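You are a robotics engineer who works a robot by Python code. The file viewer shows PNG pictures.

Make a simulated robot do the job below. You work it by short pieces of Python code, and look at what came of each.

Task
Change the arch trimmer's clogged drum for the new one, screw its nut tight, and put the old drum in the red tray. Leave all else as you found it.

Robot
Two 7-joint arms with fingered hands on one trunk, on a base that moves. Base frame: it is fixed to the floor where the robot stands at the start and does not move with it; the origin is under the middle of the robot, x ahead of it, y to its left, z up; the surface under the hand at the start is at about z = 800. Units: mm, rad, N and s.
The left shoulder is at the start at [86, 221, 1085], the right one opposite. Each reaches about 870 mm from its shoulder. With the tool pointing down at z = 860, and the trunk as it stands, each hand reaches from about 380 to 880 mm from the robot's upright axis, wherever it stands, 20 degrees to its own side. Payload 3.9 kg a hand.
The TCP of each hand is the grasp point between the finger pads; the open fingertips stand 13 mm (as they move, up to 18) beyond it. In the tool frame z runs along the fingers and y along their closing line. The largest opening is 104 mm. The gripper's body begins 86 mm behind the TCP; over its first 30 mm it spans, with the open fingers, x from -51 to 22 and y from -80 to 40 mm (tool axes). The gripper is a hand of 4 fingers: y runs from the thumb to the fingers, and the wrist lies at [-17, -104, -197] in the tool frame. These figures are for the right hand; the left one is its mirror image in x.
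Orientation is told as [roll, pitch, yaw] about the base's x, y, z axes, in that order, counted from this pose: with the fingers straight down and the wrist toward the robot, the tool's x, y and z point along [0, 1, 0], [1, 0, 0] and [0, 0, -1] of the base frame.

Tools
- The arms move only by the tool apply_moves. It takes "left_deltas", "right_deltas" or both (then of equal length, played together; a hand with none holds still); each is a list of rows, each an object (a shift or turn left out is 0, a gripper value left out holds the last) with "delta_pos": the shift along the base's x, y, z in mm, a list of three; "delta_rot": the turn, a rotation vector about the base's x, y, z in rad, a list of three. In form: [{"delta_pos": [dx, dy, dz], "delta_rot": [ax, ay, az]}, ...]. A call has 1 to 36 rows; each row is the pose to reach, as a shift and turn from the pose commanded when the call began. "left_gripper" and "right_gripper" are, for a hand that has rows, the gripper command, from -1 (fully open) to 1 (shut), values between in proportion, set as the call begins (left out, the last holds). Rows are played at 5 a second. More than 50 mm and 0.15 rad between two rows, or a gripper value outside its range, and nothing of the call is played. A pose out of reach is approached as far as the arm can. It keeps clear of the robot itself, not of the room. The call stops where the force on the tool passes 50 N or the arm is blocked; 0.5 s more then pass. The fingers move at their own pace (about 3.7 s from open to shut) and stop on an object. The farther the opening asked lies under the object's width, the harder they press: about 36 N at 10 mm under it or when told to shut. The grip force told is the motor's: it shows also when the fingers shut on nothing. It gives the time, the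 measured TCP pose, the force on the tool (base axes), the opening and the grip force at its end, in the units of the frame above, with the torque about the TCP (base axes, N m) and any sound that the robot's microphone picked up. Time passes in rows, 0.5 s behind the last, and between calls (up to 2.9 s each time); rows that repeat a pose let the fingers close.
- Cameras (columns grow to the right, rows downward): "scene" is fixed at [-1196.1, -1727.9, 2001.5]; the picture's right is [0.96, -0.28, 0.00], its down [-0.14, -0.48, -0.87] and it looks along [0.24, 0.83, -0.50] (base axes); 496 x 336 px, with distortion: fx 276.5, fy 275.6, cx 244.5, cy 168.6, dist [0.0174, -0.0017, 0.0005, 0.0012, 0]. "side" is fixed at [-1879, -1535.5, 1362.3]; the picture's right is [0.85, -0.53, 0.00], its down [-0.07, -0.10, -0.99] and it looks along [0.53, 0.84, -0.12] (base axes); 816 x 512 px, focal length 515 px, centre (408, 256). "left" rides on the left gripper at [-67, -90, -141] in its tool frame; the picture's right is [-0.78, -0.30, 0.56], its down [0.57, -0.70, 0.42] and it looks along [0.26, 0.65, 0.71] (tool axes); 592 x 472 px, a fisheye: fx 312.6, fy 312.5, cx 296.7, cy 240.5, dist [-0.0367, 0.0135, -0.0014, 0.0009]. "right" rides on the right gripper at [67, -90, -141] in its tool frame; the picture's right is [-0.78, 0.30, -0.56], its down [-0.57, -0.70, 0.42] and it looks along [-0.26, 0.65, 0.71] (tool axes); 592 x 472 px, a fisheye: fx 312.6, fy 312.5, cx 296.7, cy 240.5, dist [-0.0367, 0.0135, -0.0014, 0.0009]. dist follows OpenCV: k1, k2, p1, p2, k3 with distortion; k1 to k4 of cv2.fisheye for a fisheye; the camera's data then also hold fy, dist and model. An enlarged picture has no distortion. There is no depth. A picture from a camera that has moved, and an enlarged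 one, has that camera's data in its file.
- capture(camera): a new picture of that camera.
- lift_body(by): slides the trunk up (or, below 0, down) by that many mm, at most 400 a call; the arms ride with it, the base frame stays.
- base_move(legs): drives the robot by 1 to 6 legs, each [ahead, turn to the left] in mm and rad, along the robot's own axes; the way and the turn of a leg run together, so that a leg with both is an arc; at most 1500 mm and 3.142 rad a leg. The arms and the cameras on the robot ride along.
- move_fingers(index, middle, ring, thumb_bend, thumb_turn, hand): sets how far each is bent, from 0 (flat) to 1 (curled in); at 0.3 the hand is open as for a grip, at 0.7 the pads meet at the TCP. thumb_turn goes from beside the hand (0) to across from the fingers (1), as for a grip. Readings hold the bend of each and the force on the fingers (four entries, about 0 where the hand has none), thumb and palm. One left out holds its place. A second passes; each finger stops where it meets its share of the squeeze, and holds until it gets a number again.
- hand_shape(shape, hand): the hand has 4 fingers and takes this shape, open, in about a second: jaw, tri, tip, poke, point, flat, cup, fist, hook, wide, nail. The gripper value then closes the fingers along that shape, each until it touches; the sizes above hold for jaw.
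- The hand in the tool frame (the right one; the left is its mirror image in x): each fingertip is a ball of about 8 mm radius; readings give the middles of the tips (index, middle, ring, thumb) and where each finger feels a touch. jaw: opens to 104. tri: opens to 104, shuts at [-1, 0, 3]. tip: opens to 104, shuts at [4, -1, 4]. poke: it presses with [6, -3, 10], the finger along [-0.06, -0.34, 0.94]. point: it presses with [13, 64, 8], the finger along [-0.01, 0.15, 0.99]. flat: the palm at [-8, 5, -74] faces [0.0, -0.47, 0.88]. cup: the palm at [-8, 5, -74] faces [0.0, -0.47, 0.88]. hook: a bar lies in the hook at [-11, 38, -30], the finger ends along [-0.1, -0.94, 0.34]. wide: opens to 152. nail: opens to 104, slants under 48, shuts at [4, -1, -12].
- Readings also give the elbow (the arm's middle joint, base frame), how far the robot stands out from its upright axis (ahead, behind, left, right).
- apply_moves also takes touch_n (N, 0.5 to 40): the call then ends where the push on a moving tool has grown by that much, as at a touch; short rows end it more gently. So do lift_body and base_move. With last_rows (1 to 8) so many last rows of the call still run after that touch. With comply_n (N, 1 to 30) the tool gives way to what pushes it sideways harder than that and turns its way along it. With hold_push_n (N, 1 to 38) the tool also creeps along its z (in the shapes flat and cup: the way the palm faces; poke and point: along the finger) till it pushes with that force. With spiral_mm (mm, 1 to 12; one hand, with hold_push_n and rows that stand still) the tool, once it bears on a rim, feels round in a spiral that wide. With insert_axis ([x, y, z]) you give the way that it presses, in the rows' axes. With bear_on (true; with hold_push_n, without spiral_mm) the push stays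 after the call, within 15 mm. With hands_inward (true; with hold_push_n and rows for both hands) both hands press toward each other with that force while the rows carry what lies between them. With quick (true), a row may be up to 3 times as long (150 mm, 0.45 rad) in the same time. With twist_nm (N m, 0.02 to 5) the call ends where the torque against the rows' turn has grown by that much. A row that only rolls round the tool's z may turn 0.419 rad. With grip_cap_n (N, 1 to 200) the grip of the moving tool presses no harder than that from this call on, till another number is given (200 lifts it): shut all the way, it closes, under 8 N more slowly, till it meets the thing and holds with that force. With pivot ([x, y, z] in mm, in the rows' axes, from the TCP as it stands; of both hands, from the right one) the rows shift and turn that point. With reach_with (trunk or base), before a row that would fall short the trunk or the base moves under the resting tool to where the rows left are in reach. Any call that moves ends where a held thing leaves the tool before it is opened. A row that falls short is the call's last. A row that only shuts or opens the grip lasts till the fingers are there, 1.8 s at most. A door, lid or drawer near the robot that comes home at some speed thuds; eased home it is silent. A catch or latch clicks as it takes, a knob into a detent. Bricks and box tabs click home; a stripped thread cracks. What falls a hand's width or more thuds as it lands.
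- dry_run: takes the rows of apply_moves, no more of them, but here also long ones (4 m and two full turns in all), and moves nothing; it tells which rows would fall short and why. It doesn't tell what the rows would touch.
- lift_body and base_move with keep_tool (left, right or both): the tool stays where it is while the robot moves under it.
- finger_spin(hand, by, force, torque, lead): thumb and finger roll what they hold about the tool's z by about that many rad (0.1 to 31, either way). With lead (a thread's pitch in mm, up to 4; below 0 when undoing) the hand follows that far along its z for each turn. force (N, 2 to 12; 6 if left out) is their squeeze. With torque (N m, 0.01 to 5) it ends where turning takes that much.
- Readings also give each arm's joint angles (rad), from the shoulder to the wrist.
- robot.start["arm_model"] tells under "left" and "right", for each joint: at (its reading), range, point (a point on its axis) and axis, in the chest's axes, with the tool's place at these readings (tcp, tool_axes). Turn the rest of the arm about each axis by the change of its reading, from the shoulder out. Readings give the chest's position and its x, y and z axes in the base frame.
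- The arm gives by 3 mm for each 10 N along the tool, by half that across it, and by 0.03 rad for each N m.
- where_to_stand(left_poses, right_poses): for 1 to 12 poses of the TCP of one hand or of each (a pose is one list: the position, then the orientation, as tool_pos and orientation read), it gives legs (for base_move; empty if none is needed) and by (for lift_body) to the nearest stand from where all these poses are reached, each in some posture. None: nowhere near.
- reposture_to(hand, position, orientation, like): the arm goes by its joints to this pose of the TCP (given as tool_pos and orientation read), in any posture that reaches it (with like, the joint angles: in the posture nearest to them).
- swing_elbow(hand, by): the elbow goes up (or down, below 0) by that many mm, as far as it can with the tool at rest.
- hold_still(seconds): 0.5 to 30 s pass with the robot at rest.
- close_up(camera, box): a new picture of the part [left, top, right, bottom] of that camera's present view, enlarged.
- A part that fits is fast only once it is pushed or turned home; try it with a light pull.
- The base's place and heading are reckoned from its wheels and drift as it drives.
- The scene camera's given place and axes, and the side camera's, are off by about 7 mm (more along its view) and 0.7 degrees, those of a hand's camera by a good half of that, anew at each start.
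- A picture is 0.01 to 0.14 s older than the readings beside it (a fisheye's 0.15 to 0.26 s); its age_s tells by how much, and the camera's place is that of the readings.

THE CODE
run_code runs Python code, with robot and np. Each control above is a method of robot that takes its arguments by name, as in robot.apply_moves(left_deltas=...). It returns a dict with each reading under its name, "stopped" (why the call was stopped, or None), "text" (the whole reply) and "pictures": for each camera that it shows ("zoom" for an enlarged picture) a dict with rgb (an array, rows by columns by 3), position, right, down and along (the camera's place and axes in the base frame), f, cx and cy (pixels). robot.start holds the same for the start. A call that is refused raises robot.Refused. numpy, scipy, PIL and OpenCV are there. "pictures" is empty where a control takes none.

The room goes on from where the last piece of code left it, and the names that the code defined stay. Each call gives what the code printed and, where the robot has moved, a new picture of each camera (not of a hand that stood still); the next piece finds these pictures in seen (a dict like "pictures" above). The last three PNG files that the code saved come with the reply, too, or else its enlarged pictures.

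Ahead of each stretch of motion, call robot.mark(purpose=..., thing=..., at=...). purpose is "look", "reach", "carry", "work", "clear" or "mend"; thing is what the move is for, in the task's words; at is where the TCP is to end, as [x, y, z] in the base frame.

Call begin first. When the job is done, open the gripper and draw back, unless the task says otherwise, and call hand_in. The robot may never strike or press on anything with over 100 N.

Request:
begin()

```text
The code runs in /workdir/runs/start0.
time: 0.0
left_tool_pos: [579.1, 227.9, 1071.6]
left_orientation: [0.0, 0.0, -0.001]
left_force: [0.0, 0.1, -0.3]
left_wrist_torque: [0.04, 0.05, -0.01]
left_grip_width: 103.8
left_finger_force: 0.0
left_shape: jaw
left_bend: [0.3, 0.3, 0.3, 0.3, 0.98]
left_finger forces: [0.0, 0.1, 0.1, 0.1, 0.0, 0.0]
left_fingertips: [[-11.2, 58.6, 2.4], [10.8, 59.9, 4.0], [34.4, 60.3, -1.0], [-0.4, -59.6, 0.5]]
left_joint angles: [0.904, 0.796, -0.183, 2.007, 0.846, -1.979, 0.7]
left_elbow: [304.1, 388.0, 993.3]
right_tool_pos: [520.1, -222.4, 1115.7]
right_orientation: [0.001, 0.0, 0.001]
right_force: [0.3, -0.2, -0.6]
right_wrist_torque: [-0.03, -0.01, 0.01]
right_grip_width: 104.0
right_finger_force: 0.0
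right_shape: jaw
right_bend: [0.3, 0.3, 0.3, 0.3, 0.98]
right_finger forces: [0.0, 0.1, 0.0, 0.0, 0.0, 0.0]
right_fingertips: [[12.8, 59.4, 2.6], [-11.0, 60.2, 3.5], [-34.7, 59.3, 0.2], [1.0, -59.9, 1.4]]
right_joint angles: [1.204, 1.415, -0.475, 1.813, -1.71, 1.658, -2.496]
right_elbow: [228.5, -470.4, 1141.3]
trunk travel left (down, up): [-530.0, 410.0]
robot x, y, heading: [1.4, -2.7, 0.002]
stands out: [657.0, 235.0, 466.0, 542.0]
chest position: [-0.2, -0.3, 1077.2]
chest axes: [[1.0, 0.0, -0.0002], [0.0, 1.0, 0.0], [0.0002, 0.0, 1.0]]
at 0 s; pictures: scene, right, left, side
```

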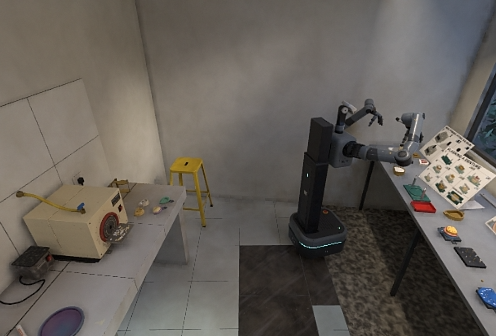

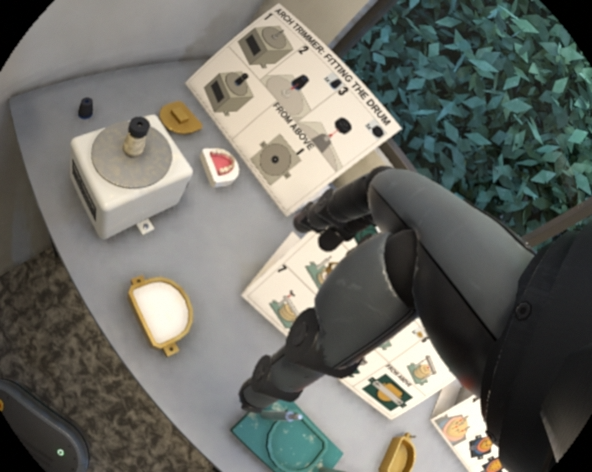

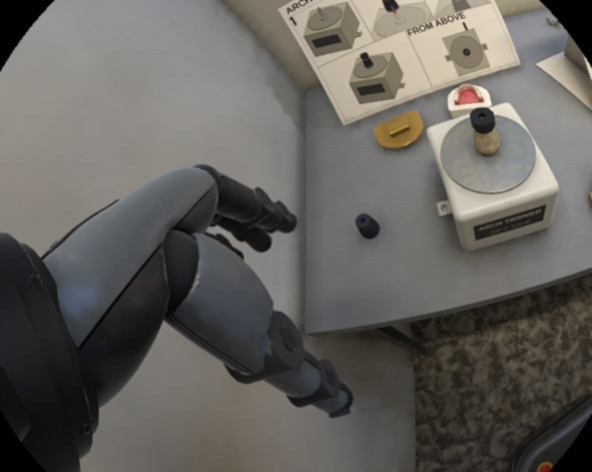

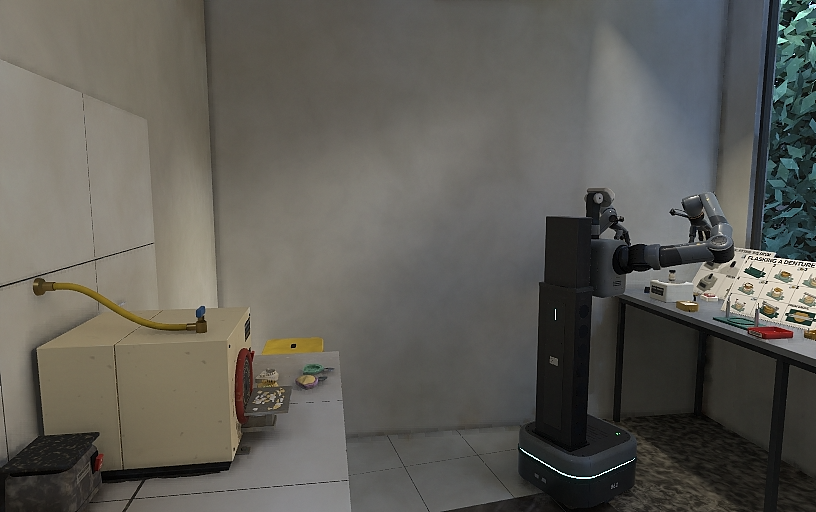

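```python
from PIL import Image
print(robot.start.keys())
for k,p in robot.start['pictures'].items():
    print(k,{a:(b if a!='rgb' else b.shape) for a,b in p.items()})
r=robot.close_up(camera='right',box=[180,0,410,220])
Image.fromarray(r['pictures']['zoom']['rgb']).save('a.png')
print({a:(b if a!='rgb' else b.shape) for a,b in r['pictures']['zoom'].items()})
r=robot.close_up(camera='right',box=[60,85,200,245])
Image.fromarray(r['pictures']['zoom']['rgb']).save('b.png')
r=robot.close_up(camera='left',box=[420,90,570,260])
Image.fromarray(r['pictures']['zoom']['rgb']).save('c.png')
```

```text
dict_keys(['stopped', 'text', 'time', 'left_tool_pos', 'left_orientation', 'left_force', 'left_wrist_torque', 'left_grip_width', 'left_finger_force', 'left_shape', 'left_bend', 'left_finger forces', 'left_fingertips', 'left_joint angles', 'left_elbow', 'right_tool_pos', 'right_orientation', 'right_force', 'right_wrist_torque', 'right_grip_width', 'right_finger_force', 'right_shape', 'right_bend', 'right_finger forces', 'right_fingertips', 'right_joint angles', 'right_elbow', 'trunk travel left (down, up)', 'robot x, y, heading', 'stands out', 'chest position', 'chest axes', 'pictures', 'arm_model'])
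scene {'position': array([-1196.1, -1727.9,  2001.5]), 'right': array([ 0.9603, -0.279 ,  0.    ]), 'down': array([-0.1393, -0.4795, -0.8664]), 'along': array([ 0.2418,  0.832 , -0.4994]), 'f': 276.5, 'cx': 244.5, 'cy': 168.6, 'fy': 275.6, 'dist': array([ 0.0174, -0.0017,  0.0005,  0.0012,  0.    ]), 'model': 'radial', 'age_s': 0.132, 'rgb': (336, 496, 3)}
right {'position': array([ 430.7, -154.1, 1256.6]), 'right': array([ 0.2945, -0.7763,  0.5574]), 'down': array([-0.7017, -0.5715, -0.4253]), 'along': array([ 0.6488, -0.2659, -0.7131]), 'f': 312.6, 'cx': 296.7, 'cy': 240.5, 'fy': 312.5, 'dist': array([-0.0367,  0.0135, -0.0014,  0.0009]), 'model': 'fisheye', 'age_s': 0.2, 'rgb': (472, 592, 3)}
left {'position': array([ 490.1,  161.5, 1211.5]), 'right': array([-0.2979, -0.7751, -0.5572]), 'down': array([-0.7013,  0.5737, -0.423 ]), 'along': array([ 0.6476,  0.2648, -0.7145]), 'f': 312.6, 'cx': 296.7, 'cy': 240.5, 'fy': 312.5, 'dist': array([-0.0367,  0.0135, -0.0014,  0.0009]), 'model': 'fisheye', 'age_s': 0.203, 'rgb': (472, 592, 3)}
side {'position': array([-1879. , -1535.5,  1362.3]), 'right': array([ 0.848 , -0.5299,  0.    ]), 'down': array([-0.0651, -0.1041, -0.9924]), 'along': array([ 0.5259,  0.8416, -0.1228]), 'f': 515.0, 'cx': 408.0, 'cy': 256.0, 'age_s': 0.13, 'rgb': (512, 816, 3)}
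{'position': array([ 430.7, -154.1, 1256.6]), 'right': array([ 0.2945, -0.7763,  0.5574]), 'down': array([-0.7017, -0.5715, -0.4253]), 'along': array([ 0.6488, -0.2659, -0.7131]), 'f': 578.4, 'cx': 300.9, 'cy': 625.2, 'age_s': 0.2, 'rgb': (592, 592, 3)}
at 0 s; pictures: a.png, b.png, c.png
```

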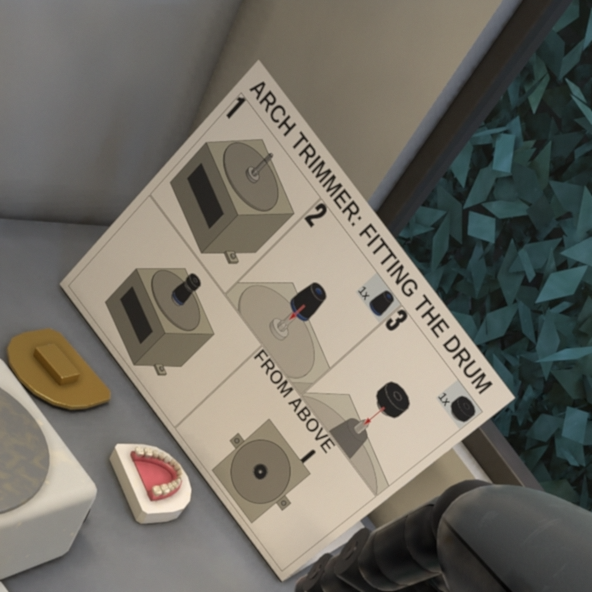

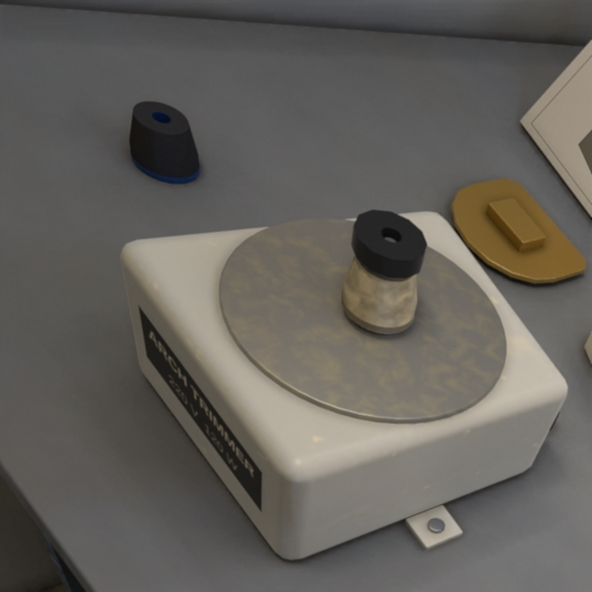

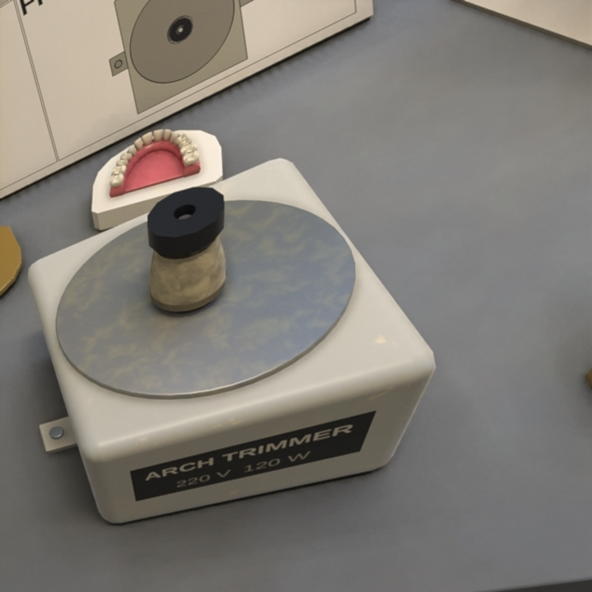

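```python
import cv2, json
def zoom(cam,box,name=None):
    r=robot.close_up(camera=cam,box=[int(v) for v in box]); p=r['pictures']['zoom']
    if name: Image.fromarray(p['rgb']).save(name)
    return p
def ray(p,u,v):
    fx=p['f']; fy=p.get('fy',fx)
    if 'dist' in p and p.get('model')=='fisheye':
        K=np.array([[fx,0,p['cx']],[0,fy,p['cy']],[0,0,1.]])
        x,y=cv2.fisheye.undistortPoints(np.array([[[u,v]]],float),K,np.array(p['dist'],float))[0,0]
    elif 'dist' in p:
        K=np.array([[fx,0,p['cx']],[0,fy,p['cy']],[0,0,1.]])
        x,y=cv2.undistortPoints(np.array([[[u,v]]],float),K,np.array(p['dist'],float))[0,0]
    else:
        x=(u-p['cx'])/fx; y=(v-p['cy'])/fy
    d=x*np.array(p['right'])+y*np.array(p['down'])+np.array(p['along'])
    return np.array(p['position'],float), d/np.linalg.norm(d)
def proj(p,P):
    P=np.atleast_2d(np.array(P,float))-np.array(p['position'])
    Q=np.stack([P@np.array(p['right']),P@np.array(p['down']),P@np.array(p['along'])],1)
    fx=p['f']; fy=p.get('fy',fx)
    K=np.array([[fx,0,p['cx']],[0,fy,p['cy']],[0,0,1.]])
    if 'dist' in p and p.get('model')=='fisheye':
        uv=cv2.fisheye.projectPoints(Q[None],np.zeros(3),np.zeros(3),K,np.array(p['dist'],float))[0][0]
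    elif 'dist' in p:
        uv=cv2.projectPoints(Q,np.zeros(3),np.zeros(3),K,np.array(p['dist'],float))[0][:,0]
    else:
        uv=np.stack([Q[:,0]/Q[:,2]*fx+p['cx'],Q[:,1]/Q[:,2]*fy+p['cy']],1)
    return uv
def onz(p,u,v,z):
    o,d=ray(p,u,v); return o+d*(z-o[2])/d[2]
def tri(*obs):
    A=np.zeros((3,3));b=np.zeros(3);R=[]
    for p,u,v in obs:
        o,d=ray(p,u,v);M=np.eye(3)-np.outer(d,d);A+=M;b+=M@o;R.append((o,M))
    X=np.linalg.solve(A,b)
    return X,[round(float(np.linalg.norm(M@(X-o))),2) for o,M in R]
def upright(p,target,half_mm,N=700):
    # virtual pinhole camera looking at target, z-up upright
    o=np.array(p['position'],float); a=np.array(target,float)-o; D=np.linalg.norm(a); a/=D
    r=np.cross(a,[0,0,1.]); r/=np.linalg.norm(r); d=np.cross(a,r)
    f=N/2*D/half_mm
    uu,vv=np.meshgrid(np.arange(N),np.arange(N))
    dirs=((uu-N/2)/f)[...,None]*r+((vv-N/2)/f)[...,None]*d+a
    uv=proj(p,o+dirs.reshape(-1,3)*100).reshape(N,N,2).astype(np.float32)
    img=cv2.remap(p['rgb'],uv[...,0],uv[...,1],cv2.INTER_CUBIC)
    return dict(rgb=img,position=o,right=r,down=d,along=a,f=f,cx=N/2,cy=N/2)
def look(cam,target,half_mm,name=None,N=700,gain=1.0):
    p=robot.capture(camera=cam)['pictures'][cam]
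    o=np.array(p['position']); a=np.array(target,float)-o; a/=np.linalg.norm(a)
    r=np.cross(a,[0,0,1.]); r/=np.linalg.norm(r); d=np.cross(a,r)
    uv=proj(p,[np.array(target)+half_mm*(i*r+j*d) for i in(-1,0,1) for j in(-1,0,1)])
    H,W=p['rgb'].shape[:2]
    box=[max(0,uv[:,0].min()),max(0,uv[:,1].min()),min(W,uv[:,0].max()+1),min(H,uv[:,1].max()+1)]
    z=zoom(cam,box)
    q=upright(z,target,half_mm,N)
    if gain!=1: q['rgb']=(255*(q['rgb']/255.)**(1/gain)).astype(np.uint8)
    if name: Image.fromarray(q['rgb']).save(name)
    return q
S=robot.start['pictures']
print(tri((S['right'],139,125),(S['left'],483,116)))
print(tri((S['right'],86,101),(S['left'],363,220)))
print(tri((S['right'],146,226),(S['left'],443,208)))
print(tri((S['right'],275,159),(S['left'],466,52)))
zoom('right',[265,60,345,130],'a.png');zoom('right',[305,100,390,180],'b.png');zoom('right',[200,15,300,120],'c.png');
```

```text
(array([701.20550226,  -1.05126859, 959.76933935]), [0.94, 0.94])
(array([787.01576036, 189.38388483, 830.43889233]), [0.6, 0.6])
(array([912.68251378,  -0.91393926, 438.27212656]), [38.49, 38.49])
(array([ 951.18012205, -190.59659559,  850.80516721]), [1.38, 1.38])
at 0 s; pictures: a.png, b.png, c.png
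```

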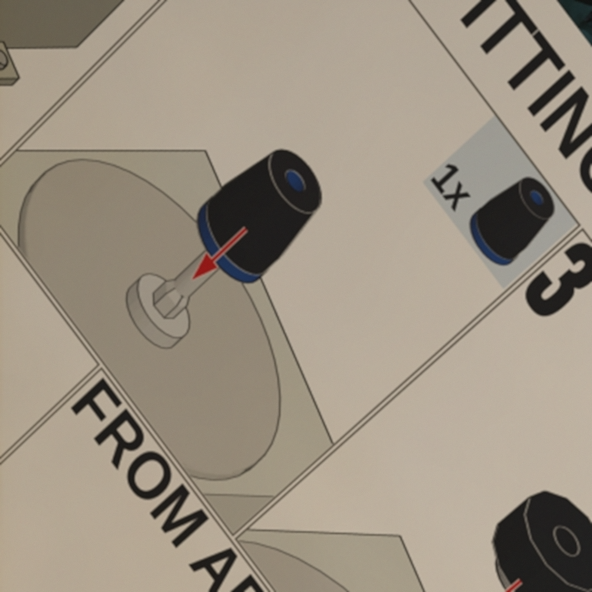

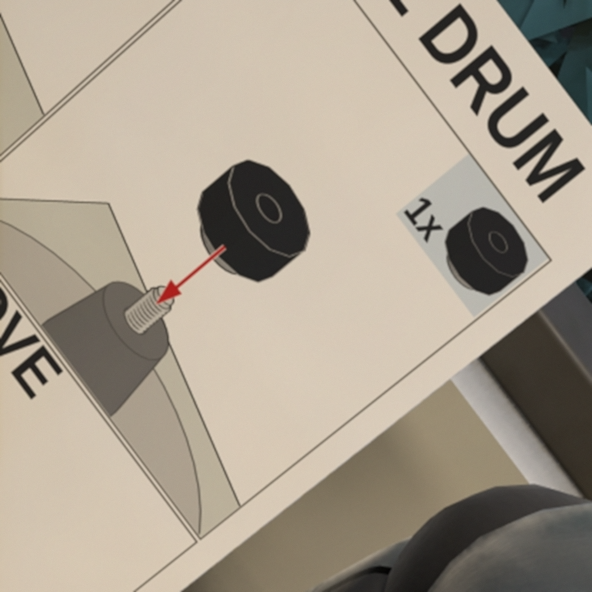

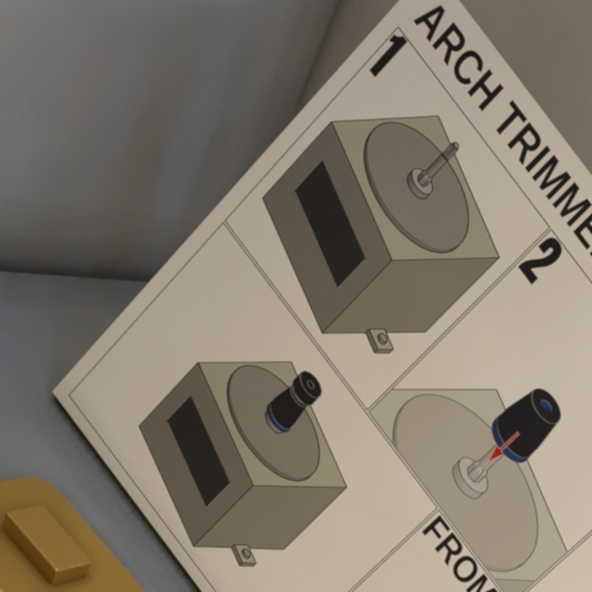

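```python
qa=look('right',[701,-1,935],45,'a.png',gain=1.5)
qb=look('left',[701,-1,935],45,'b.png',gain=1.5)
zoom('right',[278,84,302,108],'c.png');
```

```text
at 0 s; pictures: a.png, b.png, c.png
```

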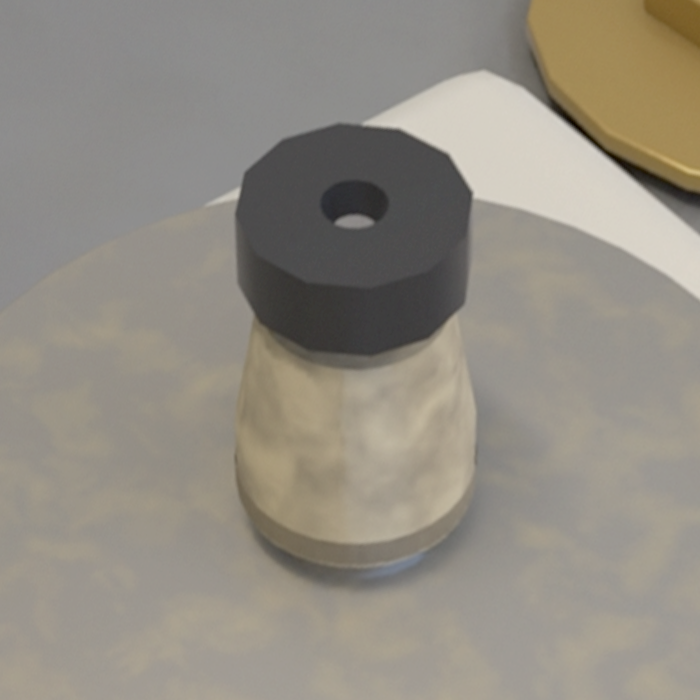

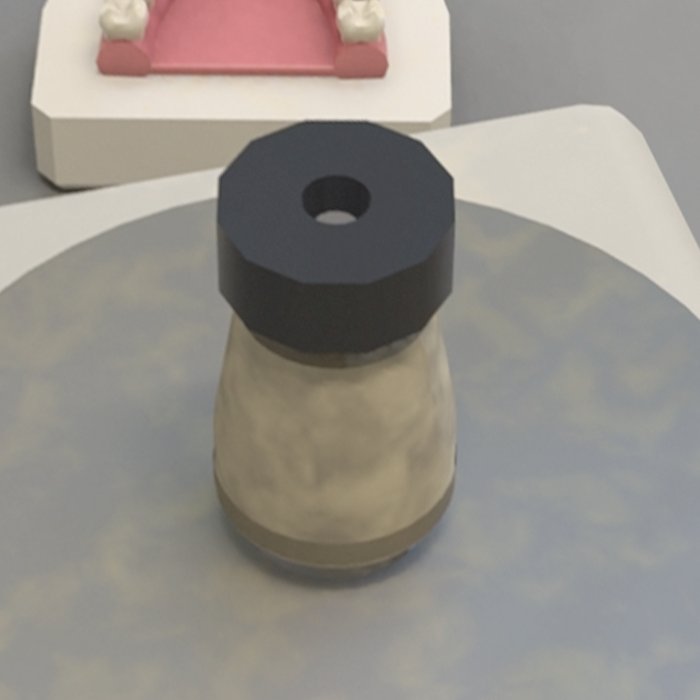

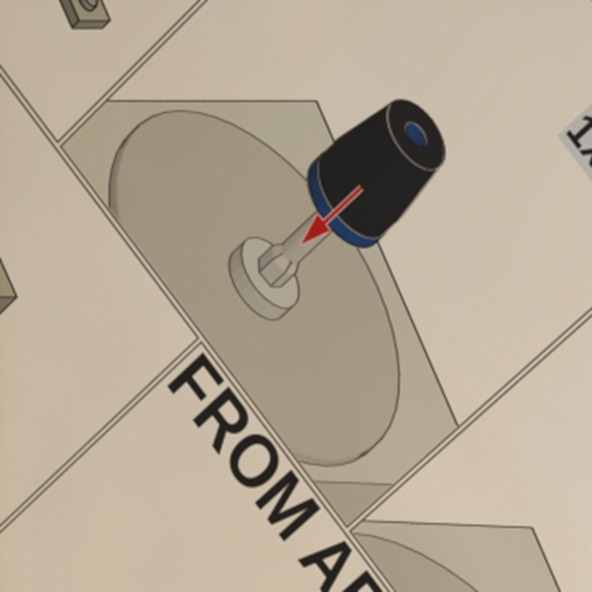

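```python
qc=look('right',[787,189,815],40,'a.png',gain=1.8)
qd=look('left',[787,189,815],40,'b.png',gain=1.8)
ps=zoom('side',[630,230,816,360],'c.png');
```

```text
at 0 s; pictures: a.png, b.png, c.png
```

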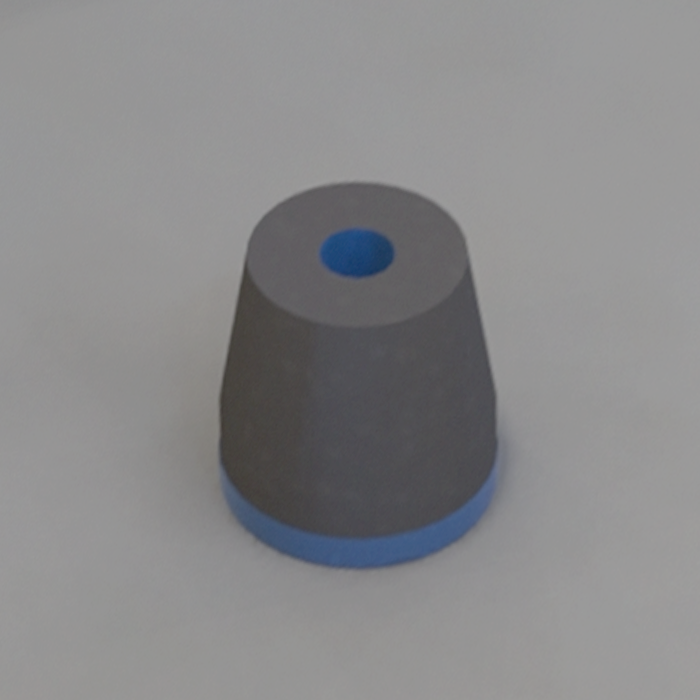

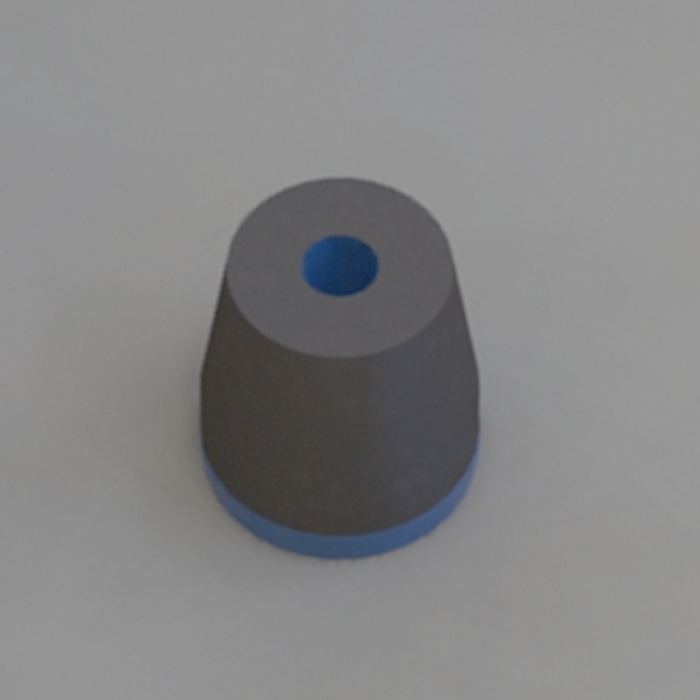

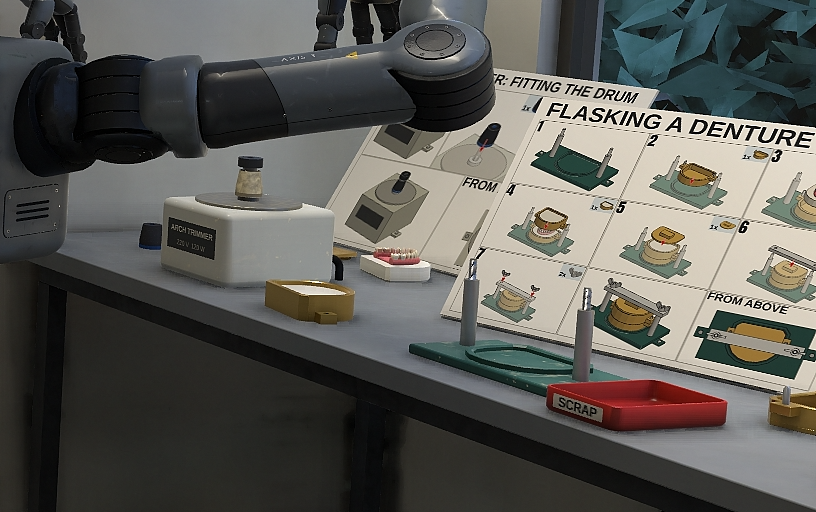

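```python
print('nut top',tri((qa,355,204),(qb,336,200)))
print('drum top',tri((qc,357,253),(qd,340,265)))
print(proj(S['side'],[[701,-1,960],[787,189,830]]))
pz=zoom('side',[660,262,688,290],'a.png');print({a:b for a,b in pz.items() if a!='rgb'})
psc=zoom('scene',[380,140,496,240],'b.png')
pz2=zoom('side',[705,290,805,350],'c.png')
print(robot.start['arm_model'])
```

```text
nut top (array([ 7.03138490e+02, -6.93296756e-01,  9.59497963e+02]), [0.41, 0.41])
drum top (array([789.59612445, 190.37357952, 827.2392654 ]), [0.03, 0.03])
[[670.44039139 269.65801694]
 [645.66367758 286.90920472]]
{'position': array([-1879. , -1535.5,  1362.3]), 'right': array([ 0.848 , -0.5299,  0.    ]), 'down': array([-0.0651, -0.1041, -0.9924]), 'along': array([ 0.5259,  0.8416, -0.1228]), 'f': 8240.3, 'cx': -3848.0, 'cy': -64.0, 'age_s': 0.13}
{'left': {'at': [0.90338, 0.79552, -0.18326, 2.00643, 0.84683, -1.97903, 0.6997], 'range': [[-1.15192, 2.96706], [-0.40143, 2.56563], [-2.56563, 2.56563], [0.03491, 2.51327], [-2.86234, 2.86234], [-2.00713, 2.00713], [-3.00197, 3.00197]], 'point': [[69.8, 153.6, 0.1], [85.9, 220.8, 7.6], [145.9, 274.1, -25.4], [305.9, 387.8, -83.2], [368.2, 335.3, -4.7], [474.4, 245.4, 190.6], [507.5, 245.4, 146.6]], 'axis': [[0.0001, -0.9553, -0.2955], [0.6188, -0.2321, 0.7504], [-0.691, -0.6152, 0.3796], [0.2545, -0.6985, -0.6688], [-0.3218, 0.591, -0.7397], [-0.5147, -0.7649, -0.3873], [-0.6016, 0.0004, 0.7988]], 'slides': [False, False, False, False, False, False, False], 'tcp': [578.8, 228.6, -6.0], 'tool_axes': [[0.0004, 1.0, -0.0002], [1.0, -0.0004, -0.0002], [-0.0002, -0.0002, -1.0]]}, 'right': {'at': [1.20428, 1.41581, -0.47473, 1.81305, -1.7099, 1.65789, -2.49634], 'range': [[-1.15192, 2.96706], [-0.40143, 2.56563], [-2.56563, 2.56563], [0.03491, 2.51327], [-2.86234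, 2.86234], [-2.00713, 2.00713], [-3.00197, 3.00197]], 'point': [[69.8, -153.5, 0.1], [89.0, -219.1, 12.7], [124.6, -297.6, 22.7], [228.5, -469.0, 63.6], [309.0, -427.0, 131.0], [414.5, -238.9, 235.9], [447.6, -238.9, 191.9]], 'axis': [[-0.0001, -0.9553, 0.2955], [-0.3581, -0.2759, -0.892], [0.4103, -0.9047, 0.1151], [-0.5822, -0.1627, 0.7966], [0.583, 0.5994, 0.5485], [-0.4805, 0.7987, -0.3622], [0.602, 0.0, -0.7985]], 'slides': [False, False, False, False, False, False, False], 'tcp': [519.0, -222.1, 39.3], 'tool_axes': [[-0.0003, 1.0, -0.0002], [1.0, 0.0003, 0.0002], [0.0002, -0.0002, -1.0]]}}
at 0 s; pictures: a.png, b.png, c.png
```

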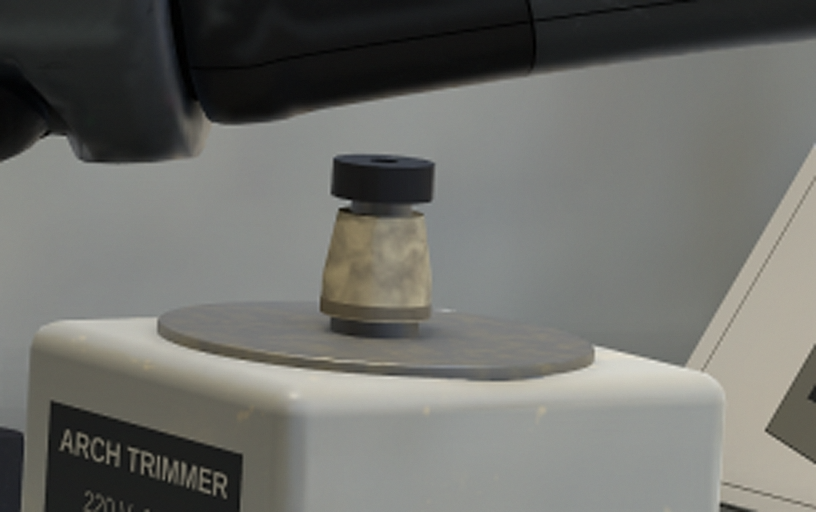

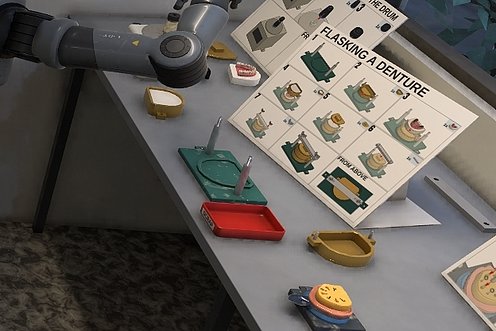

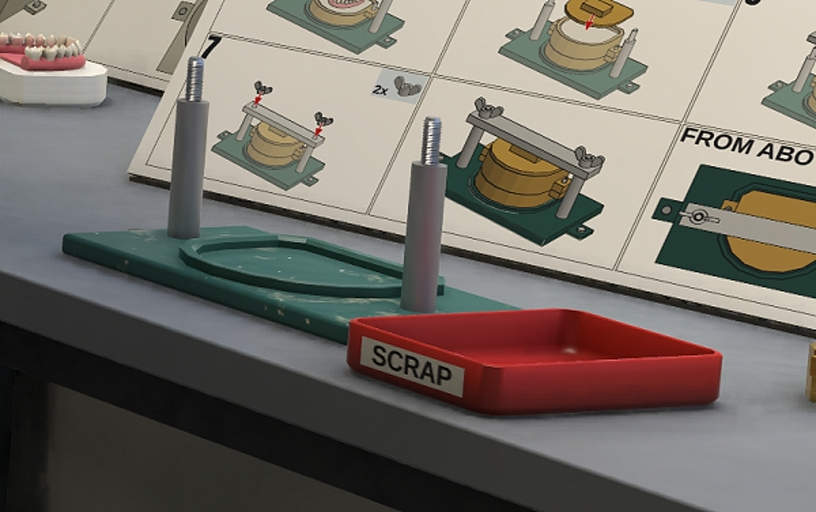

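```python
np.set_printoptions(precision=2,suppress=True,linewidth=160)
for nm,uv in dict(fl=(347,321),fr=(480,366),br=(724,353),bl=(572,309)).items(): print('side',nm,onz(pz2,*uv,822))
for nm,uv in dict(fl=(202,203),fr=(216,228),br=(285,232),bl=(267,206)).items(): print('scene',nm,onz(psc,*uv,822))
print('post1 top',tri((pz2,197,58),(psc,220,118)), 'post2 top',tri((pz2,433,119),(psc,251,156)))
for a,b in zip([(347,321),(480,366),(724,353),(572,309)],[(202,203),(216,228),(285,232),(267,206)]): print(tri((pz2,*a),(psc,*b)))
print('table edge',onz(S['left'],306,333,800),onz(S['left'],590,270,800),onz(S['right'],10,98,800),onz(S['right'],226,468,800),onz(S['left'],305,92,800))
print('card',onz(S['right'],186,82,800),onz(S['right'],287,216,800),onz(S['right'],242,295,800),onz(S['right'],391,419,800))
for yaw in (0.3,0.5,0.7,0.9):
    print(yaw,robot.where_to_stand(right_poses=[[790,190,815,0,0,yaw]])['text'])
print(robot.where_to_stand(right_poses=[[790,190,815,0,0,.55],[703,0,990,0,0,.55],[520,-600,830,0,0,-0.3]],left_poses=[[703,0,955,0,0,-.4]])['text'])
```

```text
side fl [ 344.17 -548.3   822.  ]
side fr [ 309.26 -622.36  822.  ]
side br [ 433.51 -673.09  822.  ]
side bl [ 463.77 -596.13  822.  ]
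scene fl [ 366.57 -534.06  822.  ]
scene fr [ 328.04 -611.83  822.  ]
scene br [ 453.2  -661.81  822.  ]
scene bl [ 491.14 -581.3   822.  ]
post1 top (array([ 547.47, -368.8 ,  903.34]), [3.84, 3.84]) post2 top (array([ 489.61, -512.62,  902.2 ]), [3.65, 3.65])
(array([ 372.32, -532.85,  816.6 ]), [3.17, 3.17])
(array([ 333.51, -610.12,  817.03]), [2.28, 2.28])
(array([ 458.28, -661.27,  817.43]), [2.79, 2.79])
(array([ 499.23, -578.95,  815.25]), [3.19, 3.19])
table edge [692.61 360.56 800.  ] [520.96 -38.46 800.  ] [698.02 352.26 800.  ] [ 396.9  -360.35  800.  ] [1297.98  116.68  800.  ]
card [1053.28  106.45  800.  ] [ 885.85 -283.04  800.  ] [ 672.59 -271.69  800.  ] [ 589.02 -684.8   800.  ]
0.3 legs: [[0.0, 0.785], [212.1, 0.0], [0.0, -0.785]]
by: 0.0
0.5 legs: [[0.0, 0.785], [212.1, 0.0], [0.0, -0.785]]
by: 0.0
0.7 legs: [[0.0, 0.321], [237.2, 0.0], [0.0, -0.321]]
by: 0.0
0.9 legs: [[0.0, 0.321], [237.2, 0.0], [0.0, -0.321]]
by: 0.0
legs: [[0.0, 0.321], [237.2, 0.0], [0.0, -0.321]]
by: 0.0
at 0 s; pictures: scene, side
```

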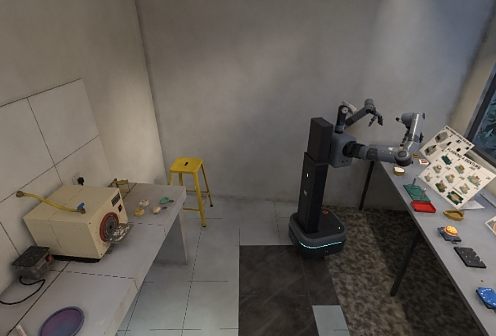

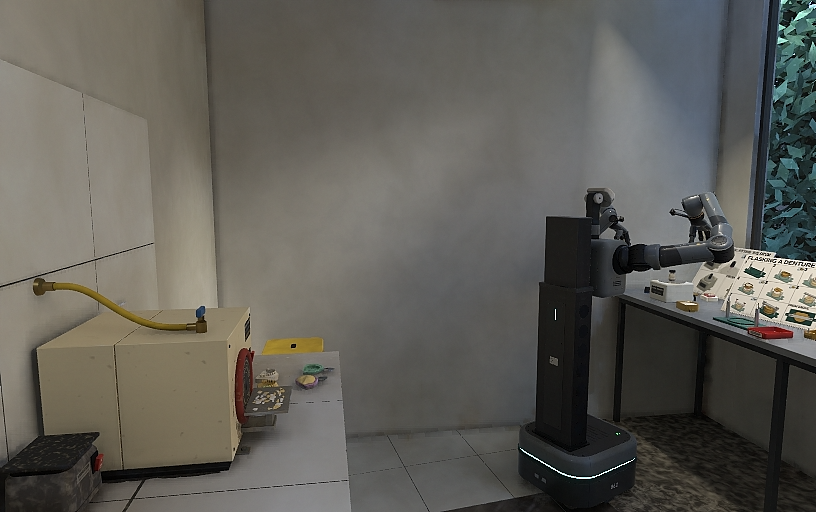

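```python
n=np.array([0.38,0.925,0])
for uv in [(415,468),(413,400),(412,360)]:
    P=onz(S['left'],*uv,0);print('wall',P,P@n)
for uv in [(215,198),(280,202)]:
    P=onz(S['scene'],*uv,0);print('wall',P,P@n)
for uv in [(350,434),(510,425)]:
    P=onz(S['side'],*uv,0);print('wall',P,P@n)
print('legs',onz(S['scene'],393,295,0),onz(S['scene'],361,209,0))
r=robot.dry_run(left_deltas=[dict(delta_pos=[124,-228,-115],delta_rot=[0,0,-0.5])]);print(r)
r=robot.dry_run(right_deltas=[dict(delta_pos=[183,222,-190],delta_rot=[0,0,0.5]),dict(delta_pos=[-105,-374,-280],delta_rot=[0,0,-0.4])]);print(r)
r=robot.dry_run(left_deltas=[dict(delta_pos=[211,-38,-258],delta_rot=[0,0,-0.3])]);print(r)
r=robot.dry_run(right_deltas=[dict(delta_pos=[270,412,-300],delta_rot=[0,0,0.5])]);print(r)
zoom('right',[320,125,338,143],'a.png');zoom('right',[268,24,288,44],'b.png');zoom('left',[310,0,340,30],'c.png');
```

```text
wall [323.83 531.93   0.  ] 615.0887971532597
wall [585.18 431.17   0.  ] 621.1992887208299
wall [731.83 366.43   0.  ] 617.0438591719642
wall [-775.07 1013.75    0.  ] 643.1897227920874
wall [-43.21 717.08   0.  ] 646.8769975423687
wall [-686.06  995.17   -0.  ] 659.8269421374533
wall [163.84 598.46   0.  ] 615.835381672437
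legs [ 348.13 -682.82    0.  ] [799.97 335.54  -0.  ]
{'stopped': None, 'text': 'every row is in reach\nleft fingertips at the last pose, as now bent (base frame): [[749.0, -38.0, 953.0], [761.0, -19.0, 952.0], [772.0, 2.0, 956.0], [650.0, 29.0, 955.0]]', 'every row is in reach': '', 'left fingertips at the last pose, as now bent (base frame)': [[749.0, -38.0, 953.0], [761.0, -19.0, 952.0], [772.0, 2.0, 956.0], [650.0, 29.0, 955.0]], 'pictures': {}}
{'stopped': None, 'text': 'right hand would fall short: row 2 (row 2: joint 7 at its end (1 is at the shoulder); short by 24.0 mm and 0.035 rad; another posture of the arm reaches the last pose; with reach_with the robot looks for a place from which the rows are in reach)\nright fingertips at the last pose, as now bent (base frame): [[473.0, -608.0, 834.0], [465.0, -630.0, 833.0], [455.0, -651.0, 837.0], [359.0, -573.0, 836.0]]', 'right hand would fall short': 'row 2 (row 2: joint 7 at its end (1 is at the shoulder); short by 24.0 mm and 0.035 rad; another posture of the arm reaches the last pose; with reach_with the robot looks for a place from which the rows are in reach)', 'right fingertips at the last pose, as now bent (base frame)': [[473.0, -608.0, 834.0], [465.0, -630.0, 833.0], [455.0, -651.0, 837.0], [359.0, -573.0, 836.0]], 'pictures': {}}
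{'stopped': None, 'text': 'every row is in reach\nleft fingertips at the last pose, as now bent (base frame): [[843.0, 162.0, 810.0], [851.0, 183.0, 809.0], [858.0, 206.0, 813.0], [733.0, 208.0, 812.0]]', 'every row is in reach': '', 'left fingertips at the last pose, as now bent (base frame)': [[843.0, 162.0, 810.0], [851.0, 183.0, 809.0], [858.0, 206.0, 813.0], [733.0, 208.0, 812.0]], 'pictures': {}}
{'stopped': None, 'text': 'right hand would fall short: row 1 (row 1: joint 7 at its end (1 is at the shoulder); short by 105.0 mm and 0.105 rad; no clear posture reaches the last pose from here; it does with the base 200.0 mm ahead and 0.0 to the left; with reach_with the robot looks for a place from which the rows are in reach)\nright fingertips at the last pose, as now bent (base frame): [[835.0, 229.0, 814.0], [847.0, 209.0, 813.0], [858.0, 187.0, 817.0], [737.0, 161.0, 816.0]]', 'right hand would fall short': 'row 1 (row 1: joint 7 at its end (1 is at the shoulder); short by 105.0 mm and 0.105 rad; no clear posture reaches the last pose from here; it does with the base 200.0 mm ahead and 0.0 to the left; with reach_with the robot looks for a place from which the rows are in reach)', 'right fingertips at the last pose, as now bent (base frame)': [[835.0, 229.0, 814.0], [847.0, 209.0, 813.0], [858.0, 187.0, 817.0], [737.0, 161.0, 816.0]], 'pictures': {}}
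at 0 s; pictures: scene, side, a.png, b.png, c.png
```

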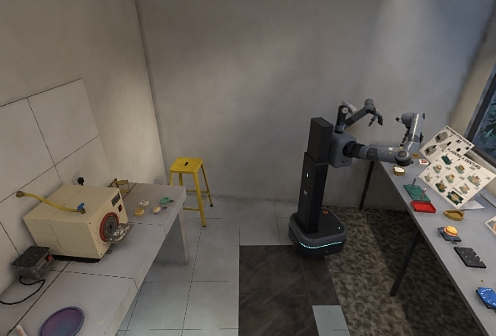

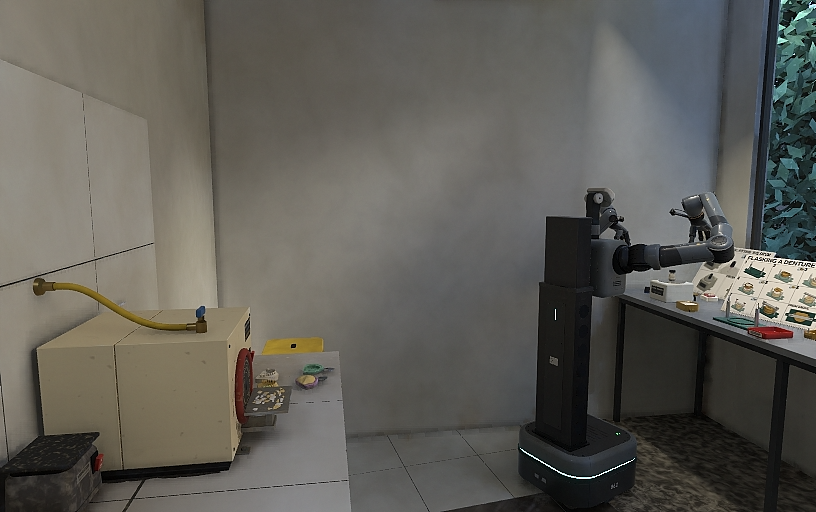

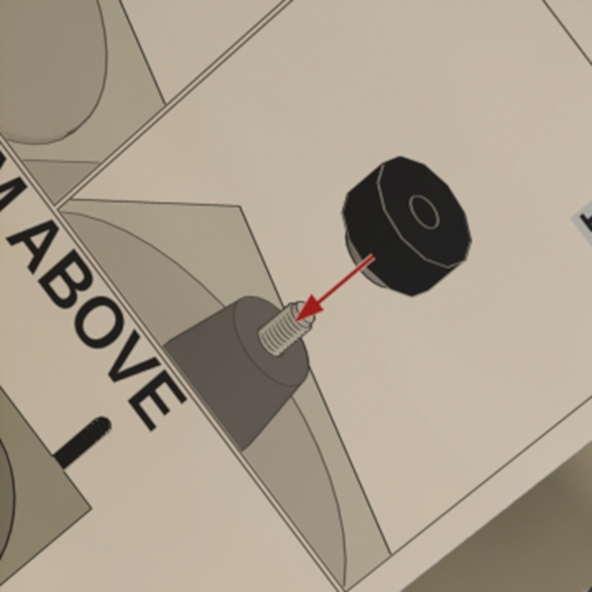

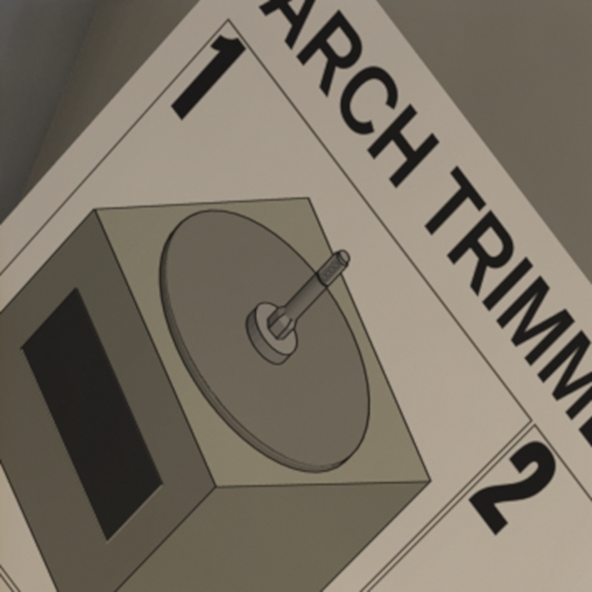

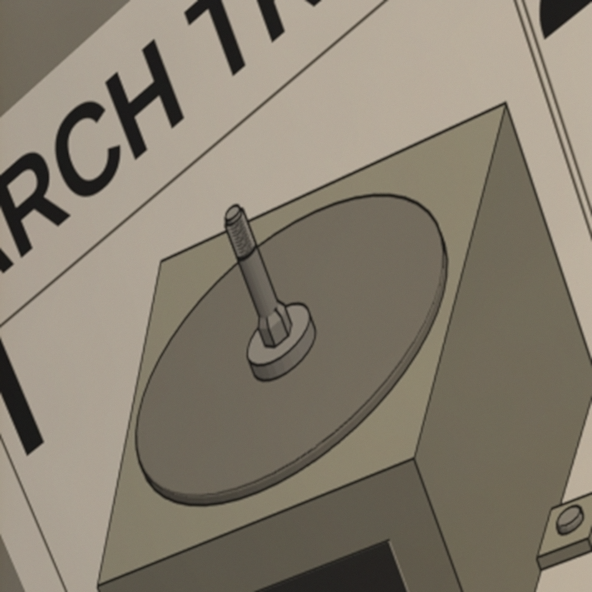

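```python
from scipy.spatial.transform import Rotation as Rot
R0=np.array([[0,1,0],[1,0,0],[0,0,-1.]]).T
def Rtool(o): return Rot.from_euler('xyz',o).as_matrix()@R0
def state():
    return robot.capture(camera='side')
st=state(); print([k for k in st])
print(tri((S['right'],72,166),(S['left'],473,221)),tri((S['right'],96,210),(S['left'],546,205)))
print(tri((S['right'],186,82),(S['left'],344,124)),tri((S['right'],287,216),(S['left'],521,66)),tri((S['right'],180,116),(S['left'],399,129)))
A1=look('left',[625,25,850],80);A2=look('right',[625,25,850],80)
B1=look('left',[960,20,805],110);B2=look('right',[960,20,805],110)
C1=look('left',[915,-230,830],110);C2=look('right',[915,-230,830],110)
for nm,(a,b) in zip('abc',[(A1,A2),(B1,B2),(C1,C2)]): Image.fromarray(np.hstack([a['rgb'],b['rgb']])).save(nm+'.png')
```

```text
['stopped', 'text', 'taken', 'pictures']
(array([651.32,  71.29, 863.01]), [7.24, 7.24]) (array([609.29, -15.  , 871.88]), [0.23, 0.23])
(array([1051.36,  105.34,  803.03]), [1.31, 1.31]) (array([ 884.76, -282.96,  799.03]), [1.45, 1.45]) (array([928.14,  33.67, 808.73]), [0.2, 0.2])
at 0 s; pictures: a.png, b.png, c.png
```

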